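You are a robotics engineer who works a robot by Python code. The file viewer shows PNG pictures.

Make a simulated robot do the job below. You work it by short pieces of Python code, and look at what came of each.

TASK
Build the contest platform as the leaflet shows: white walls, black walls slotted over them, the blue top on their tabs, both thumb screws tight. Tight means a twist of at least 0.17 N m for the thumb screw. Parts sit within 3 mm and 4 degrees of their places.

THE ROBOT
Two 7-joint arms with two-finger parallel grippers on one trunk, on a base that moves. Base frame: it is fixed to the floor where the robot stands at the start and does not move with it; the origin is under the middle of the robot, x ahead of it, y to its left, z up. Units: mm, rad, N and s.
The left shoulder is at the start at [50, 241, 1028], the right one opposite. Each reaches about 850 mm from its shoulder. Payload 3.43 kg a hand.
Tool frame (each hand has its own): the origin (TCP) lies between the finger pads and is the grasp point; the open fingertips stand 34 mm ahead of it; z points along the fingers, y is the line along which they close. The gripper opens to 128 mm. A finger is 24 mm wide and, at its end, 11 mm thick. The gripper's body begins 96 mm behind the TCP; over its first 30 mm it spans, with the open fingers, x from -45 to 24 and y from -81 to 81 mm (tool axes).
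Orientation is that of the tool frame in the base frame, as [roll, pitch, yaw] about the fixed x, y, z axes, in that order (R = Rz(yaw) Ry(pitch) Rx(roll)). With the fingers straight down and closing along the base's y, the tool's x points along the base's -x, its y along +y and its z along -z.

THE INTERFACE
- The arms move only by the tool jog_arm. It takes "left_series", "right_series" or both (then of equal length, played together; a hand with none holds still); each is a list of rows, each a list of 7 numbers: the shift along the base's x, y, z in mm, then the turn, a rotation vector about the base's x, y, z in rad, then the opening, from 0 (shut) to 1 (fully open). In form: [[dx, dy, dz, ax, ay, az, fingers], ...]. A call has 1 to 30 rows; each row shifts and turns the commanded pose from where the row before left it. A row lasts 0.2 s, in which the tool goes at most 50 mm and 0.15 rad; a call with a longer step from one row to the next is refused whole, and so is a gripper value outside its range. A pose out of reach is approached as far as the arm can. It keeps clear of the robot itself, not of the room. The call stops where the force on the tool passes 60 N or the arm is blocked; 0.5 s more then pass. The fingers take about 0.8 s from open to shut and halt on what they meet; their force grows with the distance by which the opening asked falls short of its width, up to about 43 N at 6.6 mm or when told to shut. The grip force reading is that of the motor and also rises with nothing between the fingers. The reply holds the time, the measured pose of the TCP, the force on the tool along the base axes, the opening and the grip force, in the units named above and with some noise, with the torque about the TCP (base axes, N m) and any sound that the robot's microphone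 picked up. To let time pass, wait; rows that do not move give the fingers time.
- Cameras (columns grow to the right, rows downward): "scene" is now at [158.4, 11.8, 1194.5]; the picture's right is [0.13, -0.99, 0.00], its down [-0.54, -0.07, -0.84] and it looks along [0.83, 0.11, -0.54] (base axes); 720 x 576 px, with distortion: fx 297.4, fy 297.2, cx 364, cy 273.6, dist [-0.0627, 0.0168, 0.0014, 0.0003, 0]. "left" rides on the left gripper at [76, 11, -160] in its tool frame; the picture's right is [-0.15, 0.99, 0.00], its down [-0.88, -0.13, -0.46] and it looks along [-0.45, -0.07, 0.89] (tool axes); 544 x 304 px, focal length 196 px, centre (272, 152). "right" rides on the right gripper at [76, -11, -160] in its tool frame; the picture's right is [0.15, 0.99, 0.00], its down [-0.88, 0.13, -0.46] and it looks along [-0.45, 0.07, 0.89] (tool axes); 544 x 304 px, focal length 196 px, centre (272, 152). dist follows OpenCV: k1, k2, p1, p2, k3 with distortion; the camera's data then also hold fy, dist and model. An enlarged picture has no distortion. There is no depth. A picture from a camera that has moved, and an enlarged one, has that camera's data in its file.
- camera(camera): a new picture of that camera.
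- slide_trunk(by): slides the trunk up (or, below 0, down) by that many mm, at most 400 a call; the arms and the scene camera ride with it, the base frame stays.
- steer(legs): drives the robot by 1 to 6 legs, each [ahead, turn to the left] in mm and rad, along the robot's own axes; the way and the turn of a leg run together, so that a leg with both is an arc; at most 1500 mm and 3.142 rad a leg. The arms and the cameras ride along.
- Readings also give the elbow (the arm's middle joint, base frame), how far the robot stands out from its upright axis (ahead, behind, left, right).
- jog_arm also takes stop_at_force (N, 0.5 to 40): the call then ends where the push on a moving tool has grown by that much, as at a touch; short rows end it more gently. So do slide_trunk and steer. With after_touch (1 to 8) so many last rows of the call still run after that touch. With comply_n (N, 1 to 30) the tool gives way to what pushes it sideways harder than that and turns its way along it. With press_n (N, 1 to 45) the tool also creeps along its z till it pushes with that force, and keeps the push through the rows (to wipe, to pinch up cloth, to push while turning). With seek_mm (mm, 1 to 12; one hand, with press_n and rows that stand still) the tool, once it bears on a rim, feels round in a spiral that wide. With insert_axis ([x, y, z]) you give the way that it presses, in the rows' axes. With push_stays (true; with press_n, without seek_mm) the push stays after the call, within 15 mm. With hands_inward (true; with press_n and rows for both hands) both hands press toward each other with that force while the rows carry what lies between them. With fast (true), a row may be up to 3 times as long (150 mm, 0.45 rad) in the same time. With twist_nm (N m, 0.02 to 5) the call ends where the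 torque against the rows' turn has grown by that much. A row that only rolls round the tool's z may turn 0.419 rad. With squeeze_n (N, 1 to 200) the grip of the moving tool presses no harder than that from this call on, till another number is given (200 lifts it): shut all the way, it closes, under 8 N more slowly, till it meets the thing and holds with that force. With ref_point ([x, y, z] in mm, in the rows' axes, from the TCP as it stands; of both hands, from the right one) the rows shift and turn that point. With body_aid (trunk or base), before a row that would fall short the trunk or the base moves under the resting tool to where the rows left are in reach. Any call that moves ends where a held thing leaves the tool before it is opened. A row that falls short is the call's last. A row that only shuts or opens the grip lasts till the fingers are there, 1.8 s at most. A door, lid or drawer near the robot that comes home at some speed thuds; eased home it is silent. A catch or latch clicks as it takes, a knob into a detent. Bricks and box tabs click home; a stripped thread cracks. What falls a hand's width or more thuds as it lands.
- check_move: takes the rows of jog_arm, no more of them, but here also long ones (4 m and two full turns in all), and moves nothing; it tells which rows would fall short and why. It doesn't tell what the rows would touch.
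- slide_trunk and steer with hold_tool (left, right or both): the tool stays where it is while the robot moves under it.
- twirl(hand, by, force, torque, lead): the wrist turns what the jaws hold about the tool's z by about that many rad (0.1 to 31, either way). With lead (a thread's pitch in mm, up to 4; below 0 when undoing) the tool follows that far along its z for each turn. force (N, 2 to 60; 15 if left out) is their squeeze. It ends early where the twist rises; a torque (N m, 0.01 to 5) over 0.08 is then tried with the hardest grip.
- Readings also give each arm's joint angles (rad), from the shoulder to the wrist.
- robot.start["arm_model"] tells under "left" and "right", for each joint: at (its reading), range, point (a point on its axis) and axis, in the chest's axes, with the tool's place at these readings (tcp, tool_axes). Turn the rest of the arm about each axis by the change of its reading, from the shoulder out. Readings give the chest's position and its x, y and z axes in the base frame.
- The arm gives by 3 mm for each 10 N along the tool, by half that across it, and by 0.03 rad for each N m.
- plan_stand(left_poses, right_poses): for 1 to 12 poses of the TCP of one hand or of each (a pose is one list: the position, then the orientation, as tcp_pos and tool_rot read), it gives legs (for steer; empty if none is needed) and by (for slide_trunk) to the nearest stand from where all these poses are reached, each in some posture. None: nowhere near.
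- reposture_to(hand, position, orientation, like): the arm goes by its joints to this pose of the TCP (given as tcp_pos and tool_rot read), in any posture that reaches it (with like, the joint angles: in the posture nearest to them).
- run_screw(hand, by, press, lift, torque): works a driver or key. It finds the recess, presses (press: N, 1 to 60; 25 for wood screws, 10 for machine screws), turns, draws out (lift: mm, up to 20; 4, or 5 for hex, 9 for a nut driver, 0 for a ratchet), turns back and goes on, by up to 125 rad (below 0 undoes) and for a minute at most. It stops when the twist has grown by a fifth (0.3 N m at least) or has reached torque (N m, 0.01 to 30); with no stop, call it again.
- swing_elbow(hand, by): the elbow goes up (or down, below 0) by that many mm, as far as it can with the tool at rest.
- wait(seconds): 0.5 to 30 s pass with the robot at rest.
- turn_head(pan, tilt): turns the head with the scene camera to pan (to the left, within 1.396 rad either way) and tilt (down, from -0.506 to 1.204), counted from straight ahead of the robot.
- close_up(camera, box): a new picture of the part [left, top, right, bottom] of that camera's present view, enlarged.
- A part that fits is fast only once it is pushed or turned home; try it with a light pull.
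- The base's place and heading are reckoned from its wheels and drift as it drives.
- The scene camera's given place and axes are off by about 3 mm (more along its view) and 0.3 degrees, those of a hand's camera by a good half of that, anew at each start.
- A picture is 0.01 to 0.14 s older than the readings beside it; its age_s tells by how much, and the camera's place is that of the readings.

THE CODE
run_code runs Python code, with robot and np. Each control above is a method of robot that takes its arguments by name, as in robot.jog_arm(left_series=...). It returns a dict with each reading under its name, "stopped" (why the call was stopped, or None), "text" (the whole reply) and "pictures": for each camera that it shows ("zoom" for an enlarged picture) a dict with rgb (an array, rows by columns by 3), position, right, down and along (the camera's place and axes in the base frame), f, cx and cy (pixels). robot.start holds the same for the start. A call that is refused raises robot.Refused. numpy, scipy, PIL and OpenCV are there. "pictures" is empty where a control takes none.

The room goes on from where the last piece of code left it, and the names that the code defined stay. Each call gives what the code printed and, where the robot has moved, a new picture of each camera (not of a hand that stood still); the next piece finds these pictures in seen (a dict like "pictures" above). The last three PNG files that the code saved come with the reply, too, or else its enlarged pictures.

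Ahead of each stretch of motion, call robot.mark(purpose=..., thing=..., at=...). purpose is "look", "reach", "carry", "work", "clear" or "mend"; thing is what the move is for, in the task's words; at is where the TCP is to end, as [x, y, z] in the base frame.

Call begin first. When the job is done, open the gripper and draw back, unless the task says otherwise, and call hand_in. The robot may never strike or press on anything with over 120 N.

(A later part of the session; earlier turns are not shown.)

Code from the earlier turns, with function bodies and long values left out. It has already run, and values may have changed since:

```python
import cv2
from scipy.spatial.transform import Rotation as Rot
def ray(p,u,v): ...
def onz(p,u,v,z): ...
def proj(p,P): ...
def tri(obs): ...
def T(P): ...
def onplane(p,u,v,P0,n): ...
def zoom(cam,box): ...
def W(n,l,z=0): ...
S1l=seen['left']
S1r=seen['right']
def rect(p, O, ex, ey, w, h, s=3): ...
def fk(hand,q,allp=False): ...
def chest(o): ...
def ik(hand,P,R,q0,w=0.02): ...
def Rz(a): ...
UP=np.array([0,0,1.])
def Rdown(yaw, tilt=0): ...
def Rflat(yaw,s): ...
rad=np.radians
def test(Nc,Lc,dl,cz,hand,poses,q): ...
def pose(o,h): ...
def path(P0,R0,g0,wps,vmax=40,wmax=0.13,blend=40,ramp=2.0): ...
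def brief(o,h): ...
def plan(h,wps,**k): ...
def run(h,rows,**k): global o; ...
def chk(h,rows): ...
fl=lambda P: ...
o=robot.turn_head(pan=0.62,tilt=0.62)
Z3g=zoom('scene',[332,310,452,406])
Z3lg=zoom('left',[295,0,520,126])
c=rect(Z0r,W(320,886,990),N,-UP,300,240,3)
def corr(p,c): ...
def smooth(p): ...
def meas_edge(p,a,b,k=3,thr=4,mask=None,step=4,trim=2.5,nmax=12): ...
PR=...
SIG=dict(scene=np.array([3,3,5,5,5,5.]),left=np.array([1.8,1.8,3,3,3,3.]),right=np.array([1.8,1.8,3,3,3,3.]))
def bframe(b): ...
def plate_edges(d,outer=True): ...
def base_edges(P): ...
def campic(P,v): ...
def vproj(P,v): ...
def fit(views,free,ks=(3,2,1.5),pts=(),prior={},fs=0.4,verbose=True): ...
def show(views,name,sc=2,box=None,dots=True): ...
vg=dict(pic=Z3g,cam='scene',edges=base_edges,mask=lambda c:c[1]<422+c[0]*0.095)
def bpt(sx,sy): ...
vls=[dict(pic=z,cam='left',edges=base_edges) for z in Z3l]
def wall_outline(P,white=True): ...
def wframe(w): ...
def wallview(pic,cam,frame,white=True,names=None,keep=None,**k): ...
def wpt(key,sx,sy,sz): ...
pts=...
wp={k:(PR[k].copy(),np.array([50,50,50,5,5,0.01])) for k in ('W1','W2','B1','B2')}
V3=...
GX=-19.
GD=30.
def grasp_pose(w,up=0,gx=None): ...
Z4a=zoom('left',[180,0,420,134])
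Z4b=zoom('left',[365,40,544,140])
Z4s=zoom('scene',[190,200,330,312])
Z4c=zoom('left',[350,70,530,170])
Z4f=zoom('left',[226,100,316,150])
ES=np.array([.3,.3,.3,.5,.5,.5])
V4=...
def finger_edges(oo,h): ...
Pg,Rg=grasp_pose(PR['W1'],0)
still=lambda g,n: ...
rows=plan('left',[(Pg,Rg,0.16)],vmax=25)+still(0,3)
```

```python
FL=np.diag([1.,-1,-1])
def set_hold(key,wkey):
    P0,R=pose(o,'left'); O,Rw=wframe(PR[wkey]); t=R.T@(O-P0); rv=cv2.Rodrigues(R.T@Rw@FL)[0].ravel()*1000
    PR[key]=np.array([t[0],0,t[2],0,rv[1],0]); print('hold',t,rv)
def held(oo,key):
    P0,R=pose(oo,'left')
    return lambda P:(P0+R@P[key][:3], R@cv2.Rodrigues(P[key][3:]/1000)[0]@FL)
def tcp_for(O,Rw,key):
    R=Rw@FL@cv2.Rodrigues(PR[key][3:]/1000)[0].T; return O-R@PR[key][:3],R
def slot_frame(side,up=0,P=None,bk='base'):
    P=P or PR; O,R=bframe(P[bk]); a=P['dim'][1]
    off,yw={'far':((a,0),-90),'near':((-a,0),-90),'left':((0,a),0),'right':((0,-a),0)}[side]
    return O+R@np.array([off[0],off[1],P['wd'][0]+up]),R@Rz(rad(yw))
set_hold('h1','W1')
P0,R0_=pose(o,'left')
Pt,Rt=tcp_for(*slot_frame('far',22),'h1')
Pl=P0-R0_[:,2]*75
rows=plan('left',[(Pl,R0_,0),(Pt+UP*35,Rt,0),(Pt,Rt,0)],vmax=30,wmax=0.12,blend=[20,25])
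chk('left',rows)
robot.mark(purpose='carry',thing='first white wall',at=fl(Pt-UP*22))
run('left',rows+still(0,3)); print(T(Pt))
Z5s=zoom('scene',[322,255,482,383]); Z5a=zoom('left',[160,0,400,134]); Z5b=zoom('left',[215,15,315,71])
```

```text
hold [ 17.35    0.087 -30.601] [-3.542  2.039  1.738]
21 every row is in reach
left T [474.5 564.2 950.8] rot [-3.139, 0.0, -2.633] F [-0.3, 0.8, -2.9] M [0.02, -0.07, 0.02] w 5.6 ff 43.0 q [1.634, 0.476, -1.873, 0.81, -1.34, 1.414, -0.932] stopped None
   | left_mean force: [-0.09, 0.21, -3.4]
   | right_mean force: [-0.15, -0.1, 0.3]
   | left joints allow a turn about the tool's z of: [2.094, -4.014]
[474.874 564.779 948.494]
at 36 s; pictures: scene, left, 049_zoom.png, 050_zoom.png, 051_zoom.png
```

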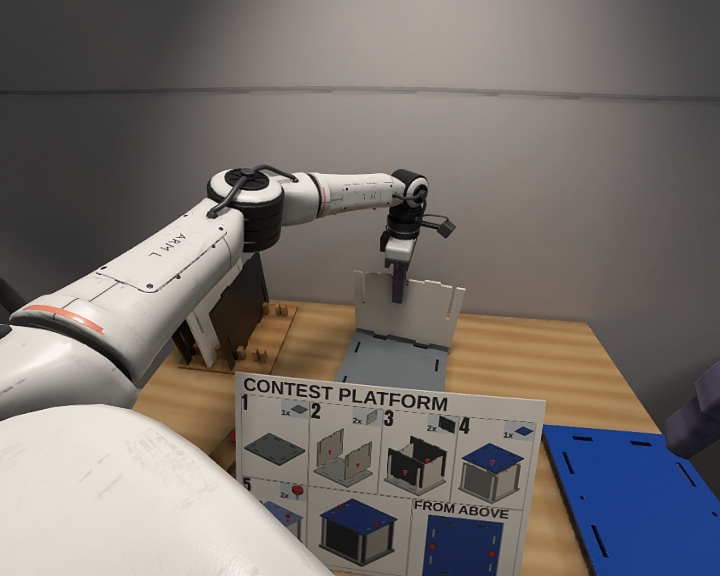

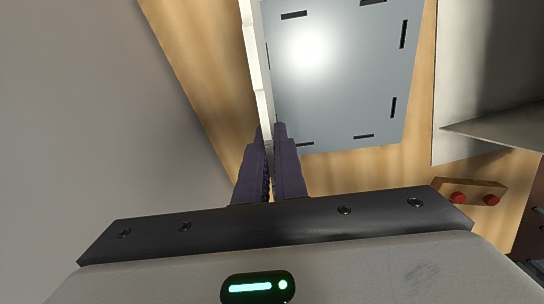

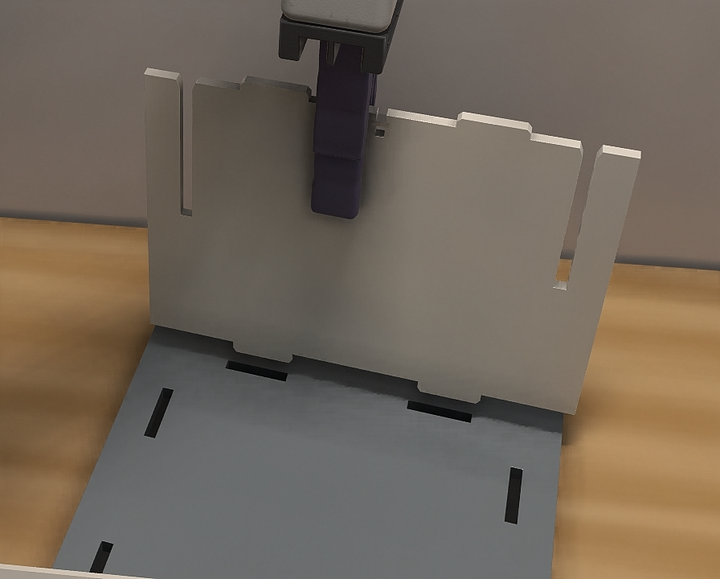

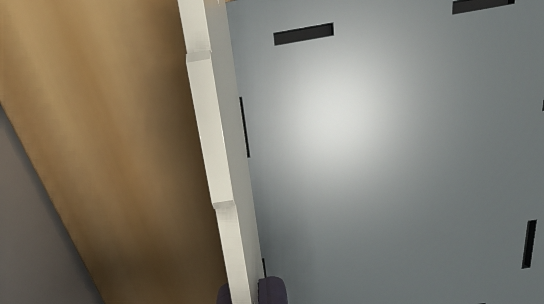

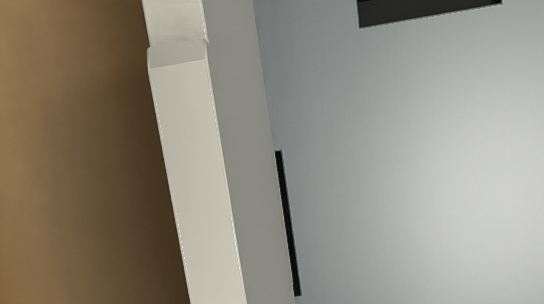

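```python
import itertools
def boxpts(O,R,lo,hi): return np.array(list(itertools.product(*zip(lo,hi))))@R.T+O
def wallboxes(O,R):
    S,a,b,hl,hw=PR['dim']; H,t,ht,tb,tt=PR['wd']
    return [boxpts(O,R,(-S,-t,-H),(S,t,0))]+[boxpts(O,R,(s*b-ht,-t,-H-tb),(s*b+ht,t,tt)) for s in (-1,1)]
def handboxes(oo,h):
    P0,R=pose(oo,h); w=oo[h+'_gripper_width']/2; B=[boxpts(P0,R,(-45,-85,-135),(26,85,-94))]
    for s in (-1,1): B+=[boxpts(P0,R,(-12,s*w,-96),(12,s*(w+13),34)),boxpts(P0,R,(-13,s*w,-96),(13,s*(w+22),0))]
    return B
def leafbox(): return [np.array([W(n,l,z) for l in (372,806) for n,z in ((12,758),(165,1028),(168,1022),(215,758))])]
def mkmask(v,boxes,dil=3):
    p=campic(PR,v); m=np.zeros(p['rgb'].shape[:2],np.uint8)
    for B in boxes:
        d=(B-p['position'])@p['along']
        if (d<5).all(): continue
        if (d<5).any():
            B=np.array([a for a,da in zip(B,d) if da>=5]+[a+(b-a)*(5-da)/(db-da) for a,da in zip(B,d) if da>=5 for b,db in zip(B,d) if db<5])
        cv2.fillConvexPoly(m,cv2.convexHull(np.clip(proj(p,B),-1e6,1e6).astype(np.int32)),1)
    m=cv2.dilate(m,np.ones((2*dil+1,2*dil+1),np.uint8))
    v['mask']=lambda c:m[int(c[1]),int(c[0])]==0; v['m']=m
    return v
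def baseview(pic,cam,boxes,**k): return mkmask(dict(pic=pic,cam=cam,edges=base_edges,**k),boxes)
def newextra(n): PR[n]=np.zeros(6); SIG[n]=np.array([.4,.4,.4,1,1,1.]); return n
def rel(fr,side):
    O,R=fr(PR); Os,Rs=slot_frame(side); H=PR['wd'][0]; b=PR['dim'][2]
    out=[Rs.T@(O+R@np.array(p)-Os)-np.array(p) for p in ([-b,0,-H-PR['wd'][3]],[b,0,-H-PR['wd'][3]],[0,0,0])]
    print('tab-',out[0].round(2),'tab+',out[1].round(2),'top',out[2].round(2),'rot mrad',(cv2.Rodrigues(Rs.T@R)[0].ravel()*1000).round(1))
o5=o; SIG['e3']=SIG['e4']=np.array([.4,.4,.4,1,1,1.]); newextra('e5')
Z5c=zoom('left',[225,85,325,141]); Z5d=zoom('left',[270,60,450,160]); Z5t=zoom('scene',[340,300,460,396])
f5=held(o5,'h1'); hb=handboxes(o5,'left'); wb=wallboxes(*f5(PR))
vv=dict(pic=Z5s,cam='scene')
def hpt(fr,sx,sy,sz): return lambda P:fr(P)[0]+fr(P)[1]@np.array([sx*P['dim'][0],sy*P['wd'][1],-sz*P['wd'][0]])
p5=[(vv,hpt(f5,1,-1,0),(640,157)),(vv,hpt(f5,-1,-1,0),(144.5,74)),(vv,hpt(f5,1,-1,1),(575,414)),(vv,hpt(f5,-1,-1,1),(150.5,324))]
hp={'h1':(PR['h1'].copy(),np.array([2,.5,2,5,10,5.]))}
print([ (proj(campic(PR,v),f(PR))-uv).round(1) for v,f,uv in p5])
fit([],['h1'],ks=(1,),pts=p5,prior=hp)
PR['wd'][3]=8
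wb=wallboxes(*f5(PR))
V5=[mkmask(wallview(z,'scene',f5),hb) for z in (Z5s,Z5t)]+[baseview(z,'scene',hb+wb+leafbox()) for z in (Z5s,Z5t)]
V5+=[mkmask(wallview(z,'left',f5,names=('top','toptab','bot'),extra='e5',thr=2.5),hb) for z in (Z5b,Z5c)]+[baseview(z,'left',hb+wb,extra='e5') for z in (Z5b,Z5c,Z5a,Z5d)]
ALL=[vg]+vls+V3+V4
fit(ALL+V5,['base','dim','scene','left','W1','W2','wd','e3','e4','e5','h1'],ks=(4,2),prior={**wp,**hp})
rel(f5,'far')
show([V5[1],V5[3]],'a.png');show([V5[4],V5[6]],'b.png');show([V5[5],V5[7]],'c.png')
```

```text
[array([-4.9,  0.6]), array([-6.3, -1.6]), array([-5.2, -0.2]), array([-5.2, -2.2])]
n,rms,med: []
pts [[0.3, 0.3], [-1.9, 0.0], [0.6, 0.1], [-0.3, -0.4]]
h1 [ 19.67  -0.33 -30.42  -0.71   6.19  -1.31] +- [0.4  0.6  0.54 2.79 2.51 3.16]
n,rms,med: [(164, 0.6, 0.56), (144, 0.15, 0.09), (141, 0.15, 0.11), (199, 0.24, 0.04), (102, 0.16, 0.1), (143, 0.19, 0.09), (107, 0.12, 0.09), (90, 0.19, 0.11), (181, 0.12, 0.09), (176, 0.13, 0.11), (252, 0.31, 0.09), (130, 0.37, 0.11), (143, 0.3, 0.25), (156, 0.37, 0.29), (4, 0.86, 0.85), (17, 0.89, 0.47), (17, 0.34, 0.1), (62, 0.14, 0.08), (86, 0.22, 0.13)]
base [371.05 566.45 770.39 -11.04] +- [0.72 0.83 1.9  0.14]
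dim [126.12 102.99  55.55  18.81   3.34] +- [0.52 0.42 0.23 0.08 0.02]
scene [-2.41  0.11 -6.67 -4.22  4.91 -0.9 ] +- [1.16 1.33 2.52 0.49 1.99 1.44]
left [-1.73 -0.37 -1.18  0.53 -0.63 -0.68] +- [0.94 0.97 1.66 0.94 1.34 2.12]
W1 [460.33 886.95 965.87  -0.85   1.45  -0.  ] +- [0.93 0.93 1.57 0.14 0.04 0.01]
W2 [ 462.29 1003.91  965.76   -0.85    1.52   -0.  ] +- [1.11 1.32 1.59 0.14 0.1  0.01]
wd [185.66   3.07  18.17   8.05   5.74] +- [0.78 0.02 0.13 0.06 0.04]
e3 [ 0.04  0.6  -0.3  -1.35 -2.8   0.14] +- [0.33 0.59 0.43 1.02 0.96 0.8 ]
e4 [-0.27 -0.01 -0.14  0.5   0.11 -1.57] +- [0.35 0.37 0.36 0.91 0.87 0.85]
e5 [ 0.12 -0.67  0.71  0.46  1.18  0.82] +- [0.42 0.97 0.63 1.01 1.03 0.88]
h1 [ 20.38  -1.04 -30.06  -4.42   4.74   2.14] +- [0.97 0.86 1.55 0.95 0.69 2.4 ]
tab- [ 3.72 -0.35 24.55] tab+ [ 3.72 -0.53 25.08] top [ 2.8  -0.09 24.81] rot mrad [-1.8 -4.7 -1.6]
at 36 s; pictures: a.png, b.png, c.png
```

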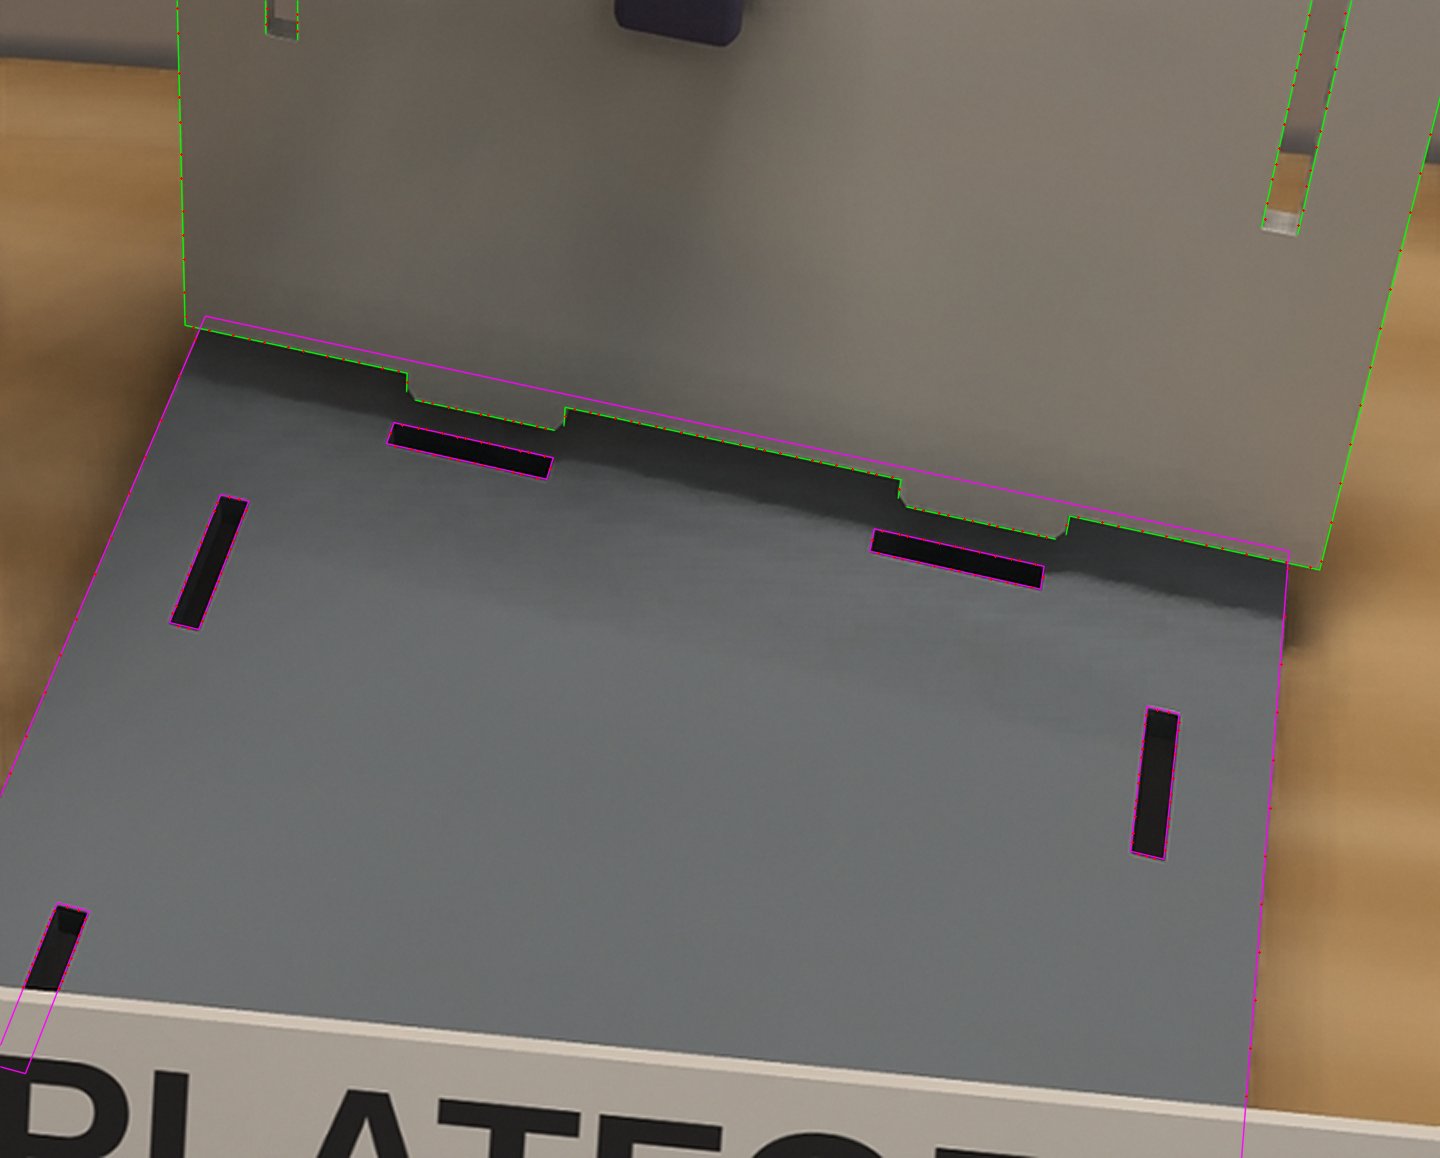

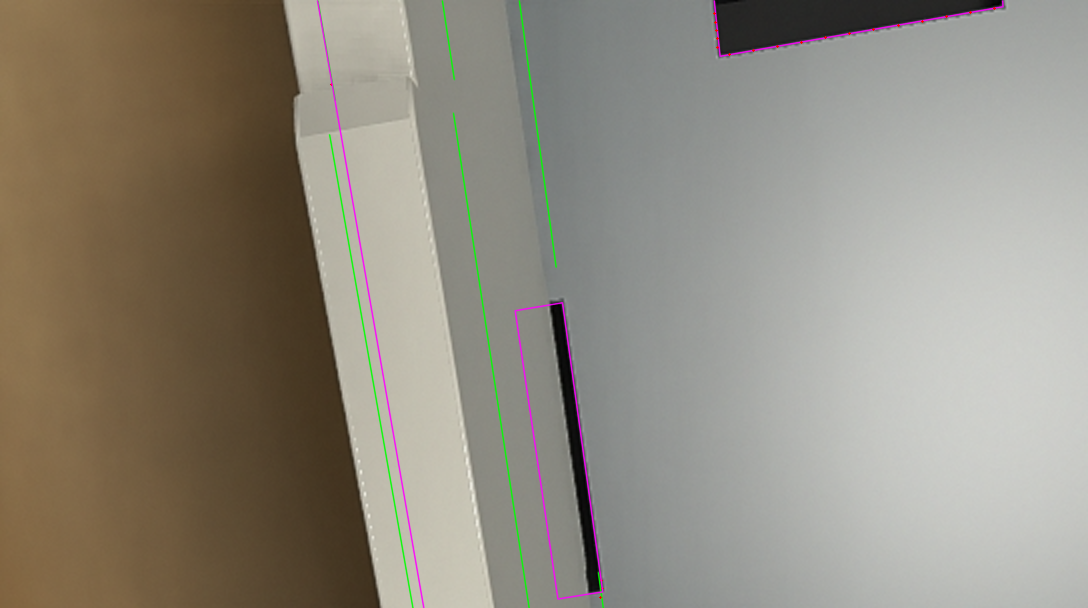

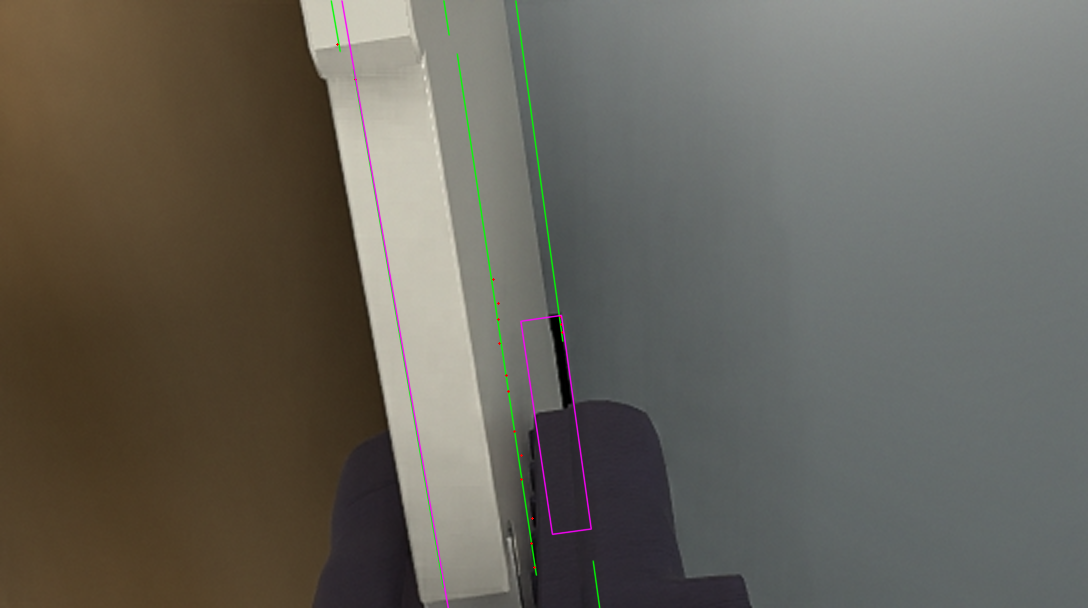

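```python
PR['left']=np.array([-0.22,-0.13,0.66,-0.52,-2.36,-2.8]); PR['h1']=np.array([19.7,0,-30.4,0,4,0.]); PR['e5']=np.zeros(6)
newextra('s5'); newextra('s3')
for v in (vg,V3[0],V3[2]): v['extra']='s3'
for v in V5[:4]: v['extra']='s5'
def tpt(fr,s1,s2,sy): return lambda P:fr(P)[0]+fr(P)[1]@np.array([s1*P['dim'][2]+s2*(P['wd'][2]-2),sy*P['wd'][1],P['wd'][4]])
p5b=[(V5[4],tpt(f5,1,1,1),(150,68)),(V5[4],tpt(f5,1,1,-1),(205,58)),(V5[5],tpt(f5,1,-1,1),(157,24)),(V5[5],tpt(f5,1,-1,-1),(205,18))]
FREE=['base','dim','scene','left','W1','W2','wd','e3','e4','e5','s3','s5','h1']
fit(ALL+V5[:4]+V5[8:],FREE,ks=(3,),pts=p5b,prior={**wp,**hp},verbose=False)
rel(f5,'far')
wb=wallboxes(*f5(PR))
for v in V5[6:]: mkmask(v,hb+wb,dil=2)
fit(ALL+V5,FREE,ks=(3,2),prior={**wp,**hp})
rel(f5,'far')
show([V5[4],V5[6]],'b.png');show([V5[5],V5[7]],'c.png')
```

```text
tab- [ 3.46  1.21 23.16] tab+ [ 3.46  1.2  23.5 ] top [ 2.88  1.03 23.33] rot mrad [ 0.9 -3.  -0. ]
n,rms,med: [(164, 0.11, 0.08), (144, 0.15, 0.1), (141, 0.15, 0.12), (200, 0.24, 0.08), (101, 0.2, 0.15), (143, 0.19, 0.14), (106, 0.16, 0.13), (92, 0.17, 0.1), (181, 0.12, 0.1), (176, 0.14, 0.11), (252, 0.31, 0.1), (130, 0.3, 0.07), (142, 0.1, 0.06), (156, 0.2, 0.09), (57, 0.16, 0.08), (50, 0.14, 0.1), (29, 0.26, 0.18), (10, 0.28, 0.26), (63, 0.15, 0.1), (88, 0.22, 0.11)]
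base [371.02 565.19 770.13 -11.07] +- [0.57 0.7  1.94 0.14]
dim [126.2  103.05  55.57  18.82   3.35] +- [0.42 0.34 0.19 0.07 0.01]
scene [-0.03 -0.9  -6.41 -5.68  3.88  0.3 ] +- [1.12 1.45 2.12 0.86 2.08 1.57]
left [-0.59 -0.91 -1.59  0.61 -2.86 -1.26] +- [0.78 0.97 1.69 0.97 1.43 2.17]
W1 [461.68 885.8  965.14  -0.93   1.61   0.  ] +- [0.81 0.76 1.73 0.14 0.03 0.01]
W2 [ 463.45 1002.84  965.36   -0.94    1.72   -0.  ] +- [1.01 1.05 1.76 0.14 0.08 0.01]
wd [186.82   3.03  18.21   8.11   5.77] +- [0.64 0.01 0.1  0.06 0.04]
e3 [-0.02  0.34 -0.2  -2.17 -0.86  1.57] +- [0.32 0.47 0.38 1.05 0.98 0.9 ]
e4 [-0.21 -0.08  0.04  0.08  1.95 -0.25] +- [0.33 0.35 0.3  0.9  1.   0.84]
e5 [ 0.19 -0.27  0.12  2.03 -0.53 -1.06] +- [0.46 0.5  0.36 1.56 0.94 0.91]
s3 [ 0.05 -0.09 -0.19 -0.37  0.19  0.06] +- [0.35 0.35 0.34 0.8  0.76 0.73]
s5 [-0.05  0.07  0.16  0.2  -0.07 -0.05] +- [0.35 0.35 0.34 0.79 0.75 0.73]
h1 [ 21.82  -2.16 -29.53  -1.01   2.64   0.73] +- [0.84 0.72 1.72 0.69 0.53 2.41]
tab- [ 3.45  1.06 23.24] tab+ [ 3.45  1.09 23.53] top [ 2.93  0.76 23.39] rot mrad [ 1.6 -2.6  0.3]
at 36 s; pictures: b.png, c.png
```

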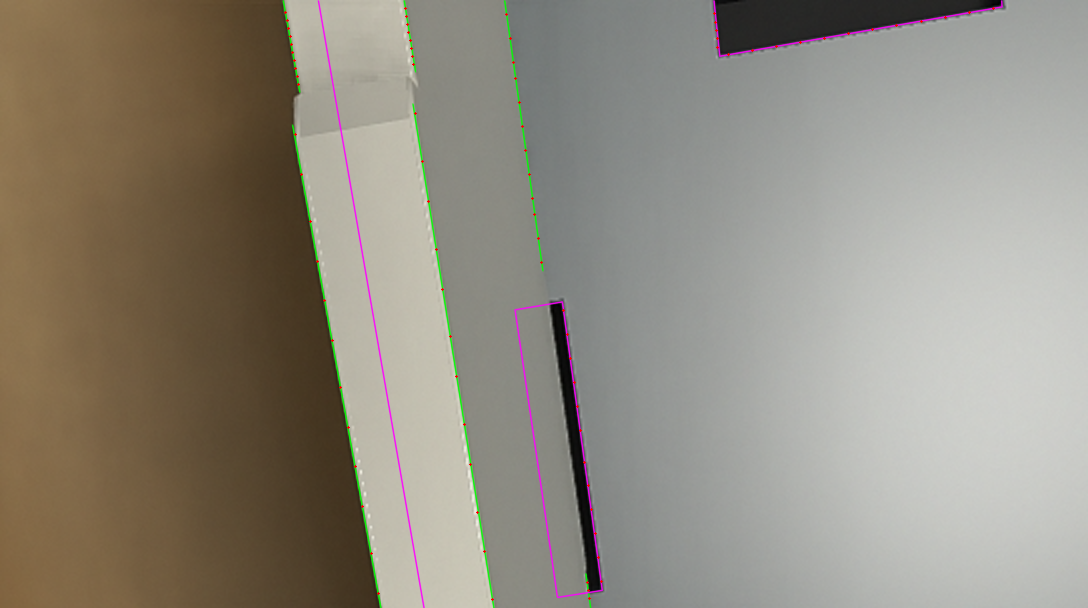

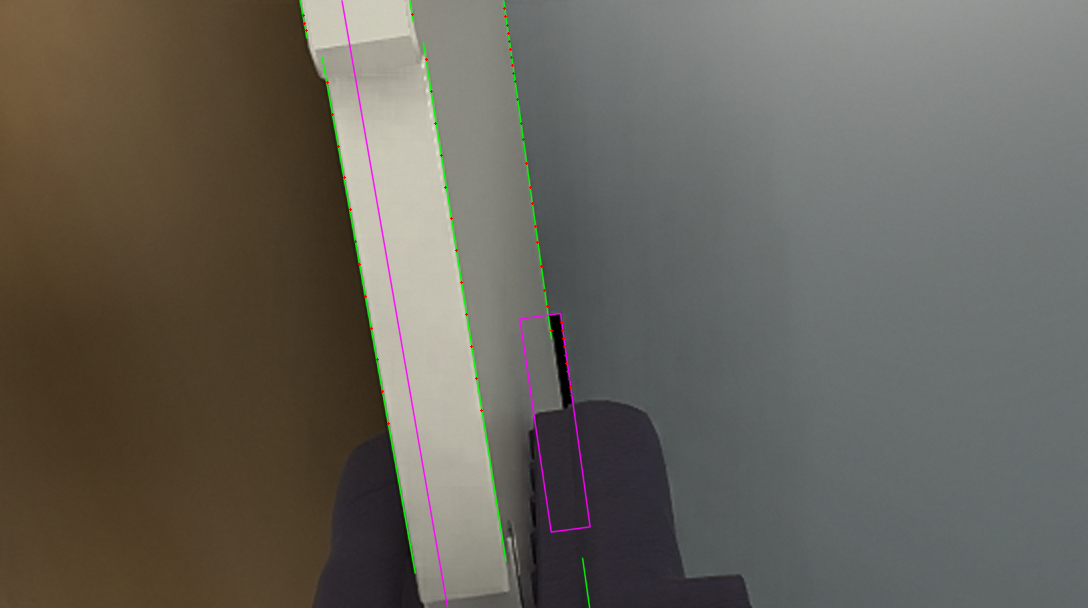

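```python
CNT=[5]
def delta_rows(fr,Ot,Rt,h='left',g=0,n=3):
    O,R=fr(PR); P0,R0=pose(o,h); dR=Rt@R.T; P1=Ot+dR@(P0-O)
    w=np.sin((np.arange(n)+.5)/n*np.pi); w/=w.sum(); d=np.r_[P1-P0,cv2.Rodrigues(dR)[0].ravel()]
    return [fl(np.r_[d*x,g]) for x in w]
def measure(side,key,white=True,others=lambda:[],sboxes=([322,255,482,383],[340,300,460,396]),pics=True,ks=(3,2)):
    global VV,fr
    CNT[0]+=1; e=newextra(f'e{CNT[0]}'); s=newextra(f's{CNT[0]}'); SIG[e]=SIG[e]*2
    fr=held(o,key); hb=handboxes(o,'left'); ob=others()
    zs=[zoom('scene',b) for b in sboxes]; zl=[zoom('left',b) for b in ([215,15,315,71],[225,85,325,141],[250,0,450,112],[270,60,450,160])]
    pri={key:(PR[key].copy(),np.array([1,1,1,3,3,3.])),'base':(PR['base'].copy(),np.array([.5,.5,.3,.1]))}
    for k in ks:
        wb=wallboxes(*fr(PR))
        VV=[mkmask(wallview(z,'left',fr,white,names=('top','toptab','bot','bottab'),extra=e,thr=2.5),hb) for z in zl[:2]]+[baseview(z,'left',hb+wb+ob,extra=e) for z in zl]
        VV+=[mkmask(wallview(z,'scene',fr,white,extra=s),hb+leafbox()) for z in zs]+[baseview(z,'scene',hb+wb+ob+leafbox(),extra=s) for z in zs]
        fit(VV,['base',key,e,s],ks=(k,),prior=pri,verbose=(k==ks[-1]))
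    rel(fr,side)
    if pics: show([VV[0],VV[2]],'a.png');show([VV[1],VV[3]],'b.png'); show([VV[5+len(zs)],VV[-1]],'c.png',sc=1.5)
run('left',delta_rows(f5,*slot_frame('far',11))+still(0,2))
measure('far','h1')
```

```text
left T [474.8 567.2 938.1] rot [3.139, 0.01, -2.632] F [-0.4, 0.8, -2.7] M [0.02, -0.08, -0.02] w 5.6 ff 43.0 q [1.628, 0.473, -1.916, 0.808, -1.316, 1.384, -0.935] stopped None
   | left_mean force: [0.21, 0.0, -3.35]
   | right_mean force: [0.08, 0.46, 0.01]
   | left joints allow a turn about the tool's z of: [1.92, -4.014]
n,rms,med: [(31, 0.51, 0.33), (33, 0.39, 0.12), (87, 0.15, 0.1), (90, 0.12, 0.08), (239, 0.28, 0.09), (141, 0.43, 0.09), (90, 0.1, 0.07), (117, 0.14, 0.11)]
base [370.87 565.44 769.94 -11.08] +- [0.4  0.42 0.33 0.05]
h1 [ 21.46  -1.26 -29.98  -0.75   2.99   1.14] +- [0.42 0.4  0.34 0.65 0.62 0.81]
e6 [ 0.92 -1.57 -0.72 -0.04 -3.29 -0.61] +- [0.42 0.53 0.36 0.77 0.68 0.81]
s6 [ 0.1  -1.12  0.25 -1.43 -0.46  0.2 ] +- [0.37 0.59 0.34 0.63 0.63 0.67]
tab- [-1.3  -0.75 11.5 ] tab+ [-1.31 -0.63 10.72] top [ 0.06 -0.04 11.1 ] rot mrad [-3.4  7.   1.1]
at 38 s; pictures: scene, left, a.png, b.png, c.png
```

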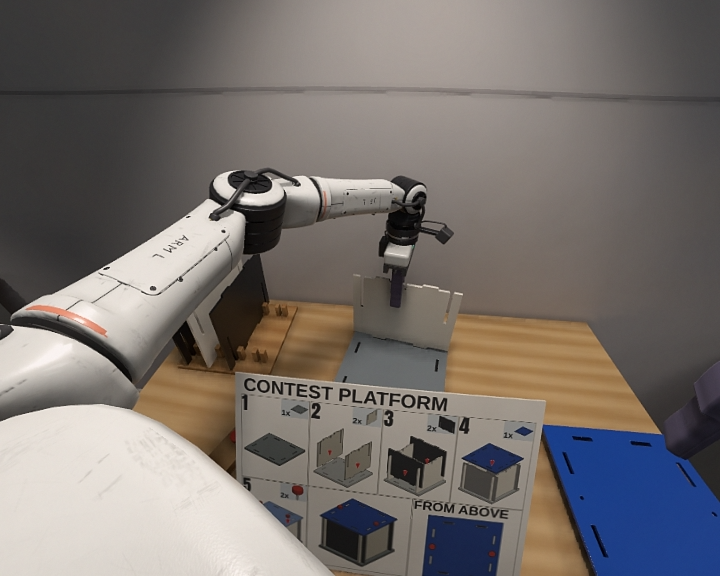

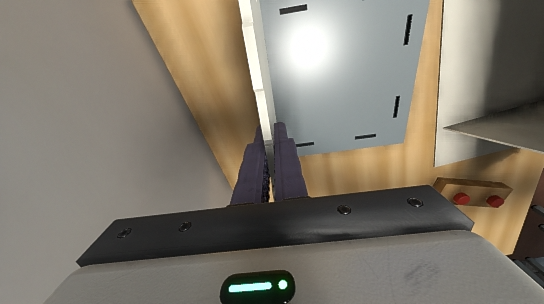

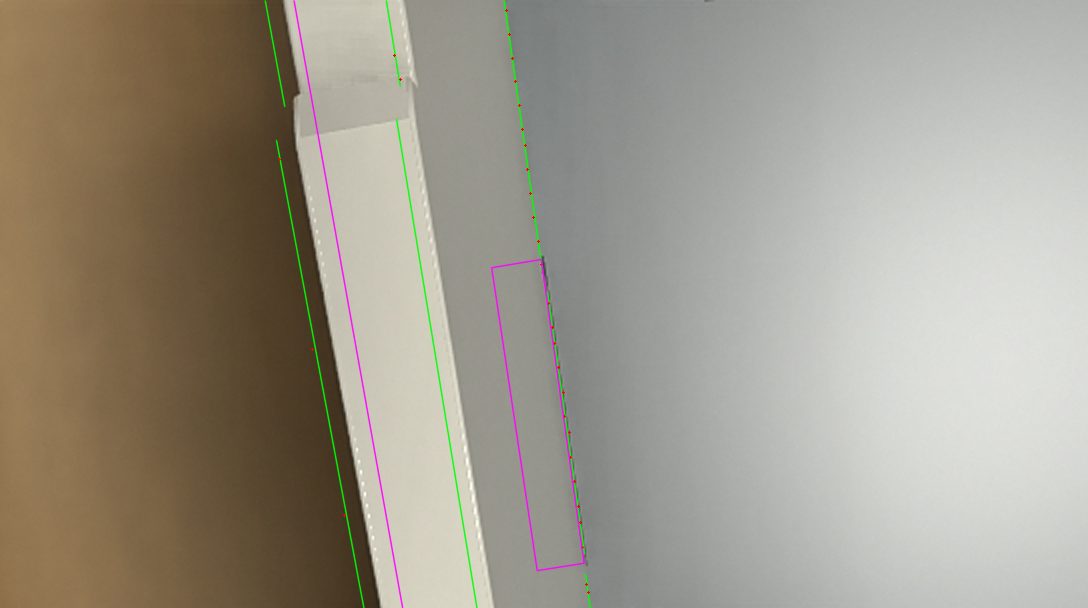

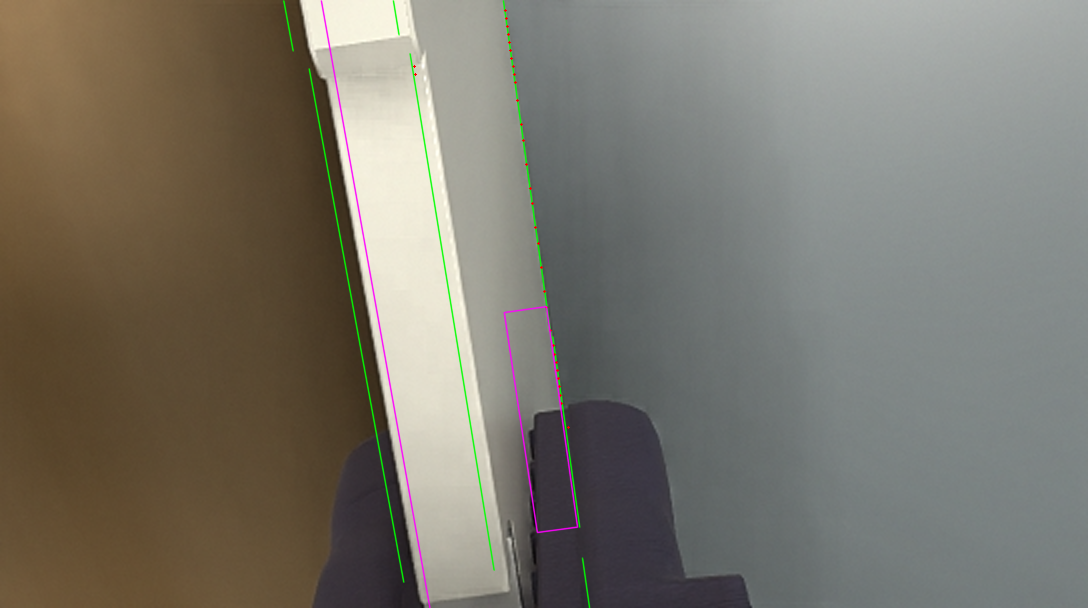

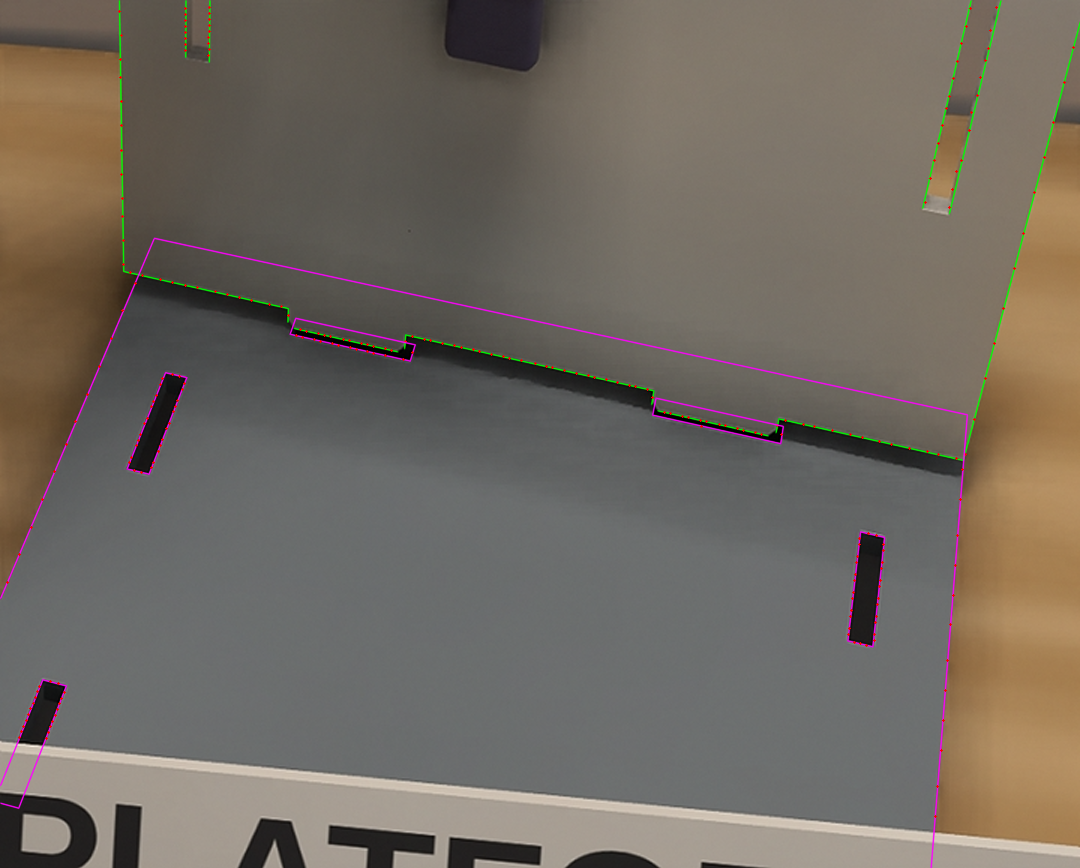

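```python
def camR(p):
    U,_,Vt=np.linalg.svd(np.stack([p['right'],p['down'],p['along']],1).astype(float)); return U@Vt
def rawpose(o,h): return np.array(o[h+'_tcp_pos'],float),Rot.from_euler('xyz',o[h+'_tool_rot']).as_matrix()
def mount(oo,h,p=None):
    p=p or oo['pictures'][h]; P,R=rawpose(oo,h); return R.T@(p['position']-P),R.T@camR(p)
print(o['pictures'].keys())
ms=[mount(robot.start,'left'),mount(o5,'left',Z5b),mount(o,'left',seen['left'])]
for t,R in ms+[mount(robot.start,'right')]: print(t,Rot.from_matrix(R).as_euler('xyz')*1000)
print(o['pictures']['left']['position'],seen['left']['position'],o['pictures']['left']['along']*1000,seen['left']['along']*1000)
c=robot.camera(camera='left'); print(c['text'],c.keys())
cc=robot.check_move(left_series=still(0,1)); print(cc.keys())
for oo,p in ((o5,Z5b),(o,seen['left'])):
    cp,cR=chest(oo); P,R=fk('left',oo['left_joint angles']); P=cp+cR@P;R=cR@R
    print('fk',R.T@(p['position']-P),Rot.from_matrix(R.T@camR(p)).as_euler('xyz')*1000, cp, oo['chest axes'])
```

```text
dict_keys([])
[  76.017   10.315 -158.204] [-473.342   -0.442 1713.143]
[  77.047    9.455 -159.025] [-471.164    1.985 1717.422]
[  76.05    10.921 -159.141] [-471.844   -0.105 1716.386]
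[  77.407  -11.358 -162.107] [-473.137   -1.501 1422.921]
Traceback (most recent call last):
  File "code28", line 10, in <module>
    print(o['pictures']['left']['position'],seen['left']['position'],o['pictures']['left']['along']*1000,seen['left']['along']*1000)
          ~~~~~~~~~~~~~^^^^^^^^
KeyError: 'left'
at 38 s; pictures: none, as the robot has not moved
```

```python
for oo,p in ((robot.start,robot.start['pictures']['left']),(o5,Z5b),(o,seen['left'])):
    cp,cR=chest(oo); P,R=fk('left',oo['left_joint angles']); P=cp+cR@P;R=cR@R
    print('fk',R.T@(p['position']-P),Rot.from_matrix(R.T@camR(p)).as_euler('xyz')*1000, cp)
# two more samples from printed readings
def fromT(t): return W(t[0],t[1],t[2])
for tt_,rot,p in (([440.9,884.5,1015.7],[-3.112,0.0,-0.887],Z4a),([384.9,876.3,1130.9],[3.141,0.001,-0.867],Z3lg)):
    ms.append(mount({'left_tcp_pos':fromT(tt_),'left_tool_rot':rot},'left',p))
ms.append(mount({'left_tcp_pos':[1042.25,531.6,1226.9],'left_tool_rot':[3.141,0,2.306]},'left',S1l))
mr=[mount(robot.start,'right'),mount({'right_tcp_pos':[779.55,393.65,1199.9],'right_tool_rot':[3.141,0,2.306]},'right',S1r),mount(o,'right',robot.camera(camera='right')['pictures']['right'])]
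for t,R in ms+mr: print(t,Rot.from_matrix(R).as_euler('xyz')*1000)
MT={h:(np.mean([m[0] for m in mm],0),Rot.from_matrix(np.array([m[1] for m in mm])).mean().as_matrix()) for h,mm in (('left',ms),('right',mr))}
def campose(p,h):
    R=camR(p)@MT[h][1].T; return np.array(p['position'])-R@MT[h][0],R
def pose(oo,h):
    if h+'_cp' not in oo:
        assert oo is o
        oo[h+'_cp']=campose(robot.camera(camera=h)['pictures'][h],h)
    return oo[h+'_cp']
for i in range(3):
    p=robot.camera(camera='left')['pictures']['left']; print(p['position'],p['along']*1000)
# re-express the hold in the steadier tool frame
PR['h1']=np.array([21.82,-2.16,-29.53,-1.01,2.64,0.73]); O,R=f5(PR)
o5['left_cp']=campose(Z5b,'left'); P0,R0_=o5['left_cp']
PR['h1']=np.r_[R0_.T@(O-P0),cv2.Rodrigues(R0_.T@R@FL)[0].ravel()*1000]; print(PR['h1'])
f5=held(o5,'h1')
measure('far','h1',ks=(5,3,2))
print(T(pose(o,'left')[0]),T(P0))
```

```text
fk [  74.143   10.641 -159.516] [-472.466   -0.867 1716.089] [  -0.7   -0.3 1027.8]
fk [  75.393   10.912 -159.907] [-471.065   -0.873 1717.247] [ 866.2  474.1 1216.5]
fk [  75.355   11.679 -159.245] [-473.462    1.391 1717.491] [ 866.3  474.1 1216.9]
[  76.017   10.315 -158.204] [-473.342   -0.442 1713.143]
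[  77.047    9.455 -159.025] [-471.164    1.985 1717.422]
[  76.05    10.921 -159.141] [-471.844   -0.105 1716.386]
[  75.462   12.782 -160.248] [-475.316   -3.753 1717.957]
[  76.725   12.407 -159.369] [-471.192    0.568 1717.21 ]
[  75.91    12.318 -160.593] [-473.16    -0.273 1717.139]
[  77.407  -11.358 -162.107] [-473.137   -1.501 1422.921]
[  74.871  -10.463 -160.706] [-471.857   -1.352 1425.261]
[  76.047  -11.559 -160.446] [-471.156    0.736 1421.728]
[1196.8 -112.6 1096.5] [ 431.4  168.1 -886.4]
[1196.8 -112.6 1096.5] [ 431.4  168.1 -886.4]
[1196.8 -112.6 1096.5] [ 431.4  168.1 -886.4]
[ 20.815  -0.526 -30.028   1.507   1.488  -0.146]
n,rms,med: [(70, 0.26, 0.12), (60, 0.15, 0.11), (87, 0.16, 0.11), (90, 0.11, 0.08), (240, 0.28, 0.1), (141, 0.44, 0.07), (88, 0.1, 0.07), (117, 0.13, 0.11)]
base [370.88 565.67 770.   -11.05] +- [0.33 0.4  0.24 0.04]
h1 [ 21.31  -0.71 -30.21   1.36   1.67   0.73] +- [0.4  0.3  0.26 0.49 0.59 0.79]
e7 [-0.1  -0.93 -0.29  1.31 -0.57 -0.18] +- [0.31 0.46 0.31 0.7  0.56 0.75]
s7 [-0.11  0.1   0.09  0.19 -0.55 -0.02] +- [0.37 0.32 0.28 0.44 0.63 0.66]
tab- [-1.33 -0.54 11.36] tab+ [-1.33 -0.41 10.52] top [ 0.14 -0.17 10.93] rot mrad [-1.6  7.5  1.2]
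[475.147 567.163 937.746] [475.811 562.875 950.283]
at 38 s; pictures: a.png, b.png, c.png
```

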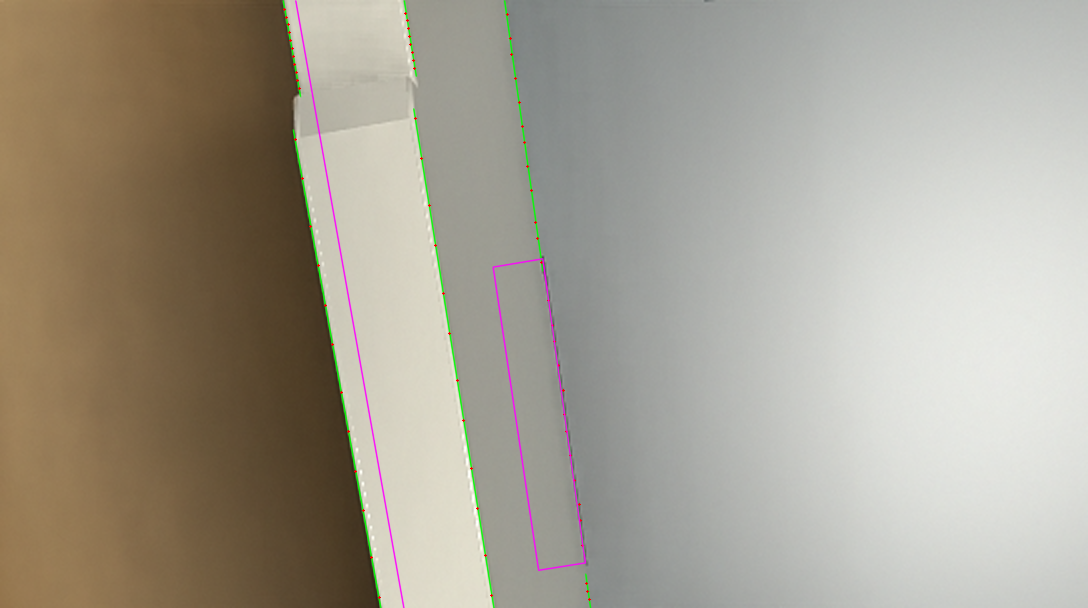

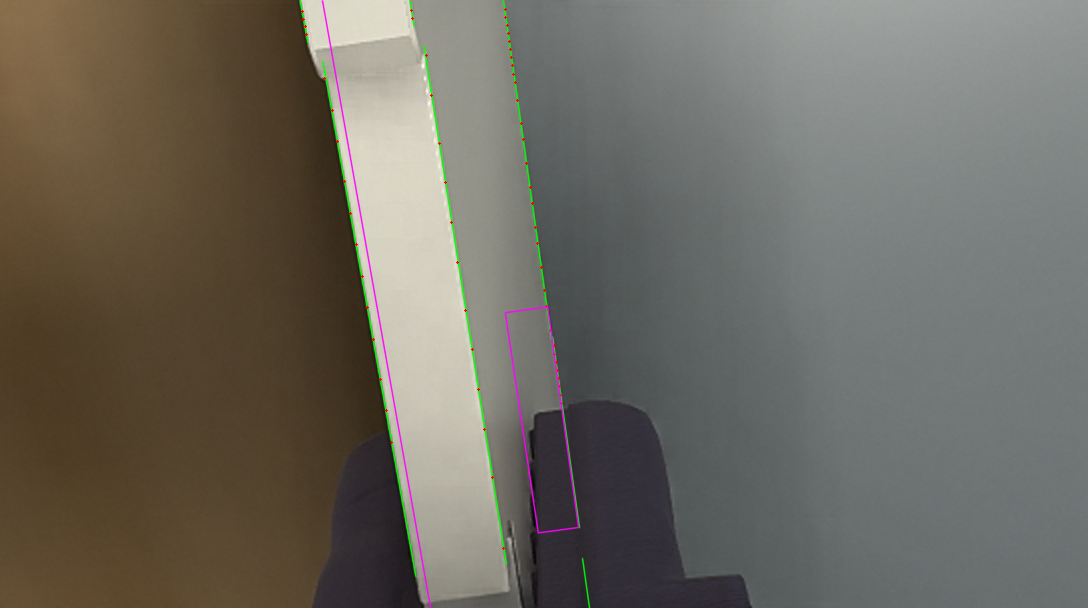

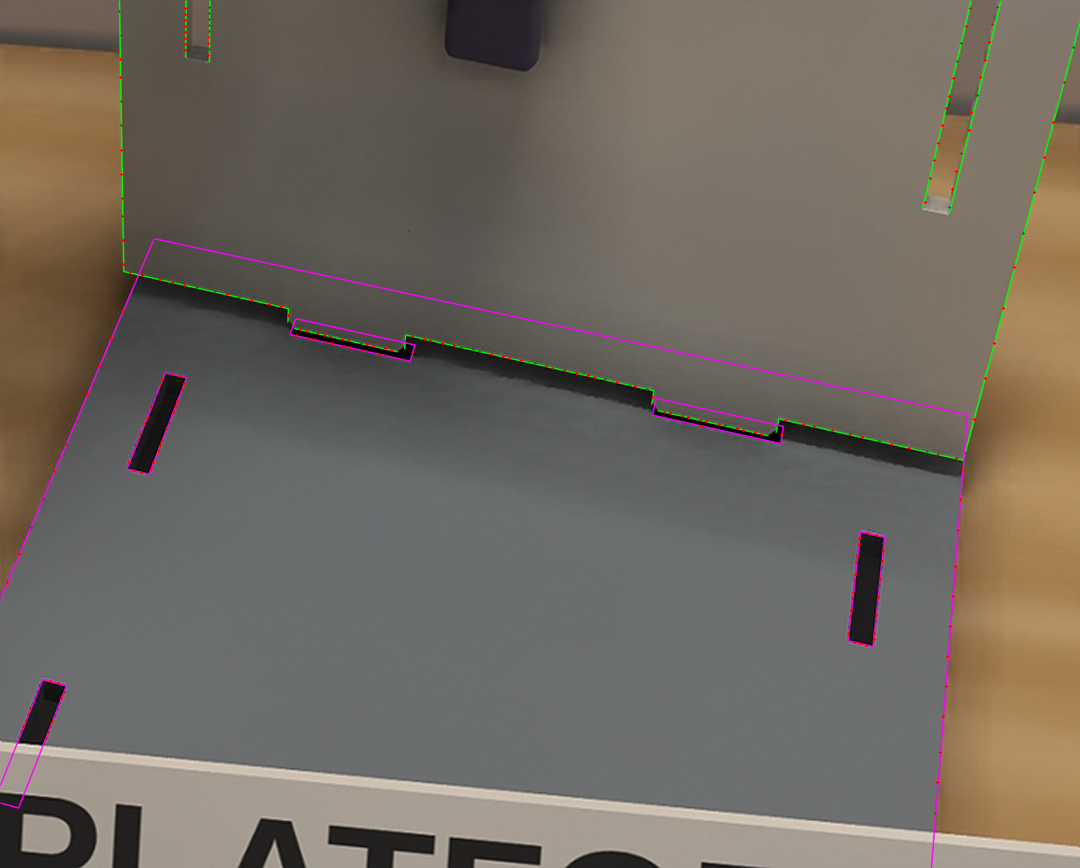

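```python
def side_rows(side,steps,g=0):
    Rs=slot_frame(side)[1]
    return [fl(np.r_[Rs@np.array(s[:3],float),Rs@np.array(s[3:6] if len(s)>3 else [0,0,0],float),g]) for s in steps]
run('left',side_rows('far',[(0.7,0.25,-0.8),(0.5,0.22,-0.8)]+[(0,0,-1.2)]*9),stop_at_force=7)
measure('far','h1',ks=(5,3,2))
```

```text
left T [476.1 566.7 929.2] rot [3.141, 0.004, -2.629] F [2.5, 1.6, 1.1] M [-0.07, 0.02, 0.03] w 5.6 ff 42.9 q [1.606, 0.468, -1.913, 0.794, -1.318, 1.367, -0.942] stopped None
   | left joints allow a turn about the tool's z of: [1.92, -4.014]
n,rms,med: [(68, 0.57, 0.13), (60, 0.3, 0.11), (85, 0.16, 0.1), (93, 0.13, 0.11), (213, 0.58, 0.18), (118, 0.88, 0.29), (90, 0.12, 0.08), (103, 0.16, 0.13)]
base [370.86 565.63 770.13 -11.05] +- [0.34 0.38 0.28 0.05]
h1 [ 21.    -0.28 -28.31  -1.18   4.41   2.37] +- [0.39 0.31 0.3  0.55 0.63 0.85]
e8 [ 0.21 -1.07  1.6   4.77  0.51  2.  ] +- [0.32 0.46 0.33 0.72 0.6  0.82]
s8 [ 0.   -0.25  0.01 -0.16 -0.71 -0.06] +- [0.36 0.37 0.28 0.5  0.64 0.69]
tab- [-0.34  0.12  0.5 ] tab+ [-0.34  0.12  0.37] top [-0.11  0.39  0.44] rot mrad [-1.4  1.2  0.1]
at 40 s; pictures: scene, left, a.png, b.png, c.png
```

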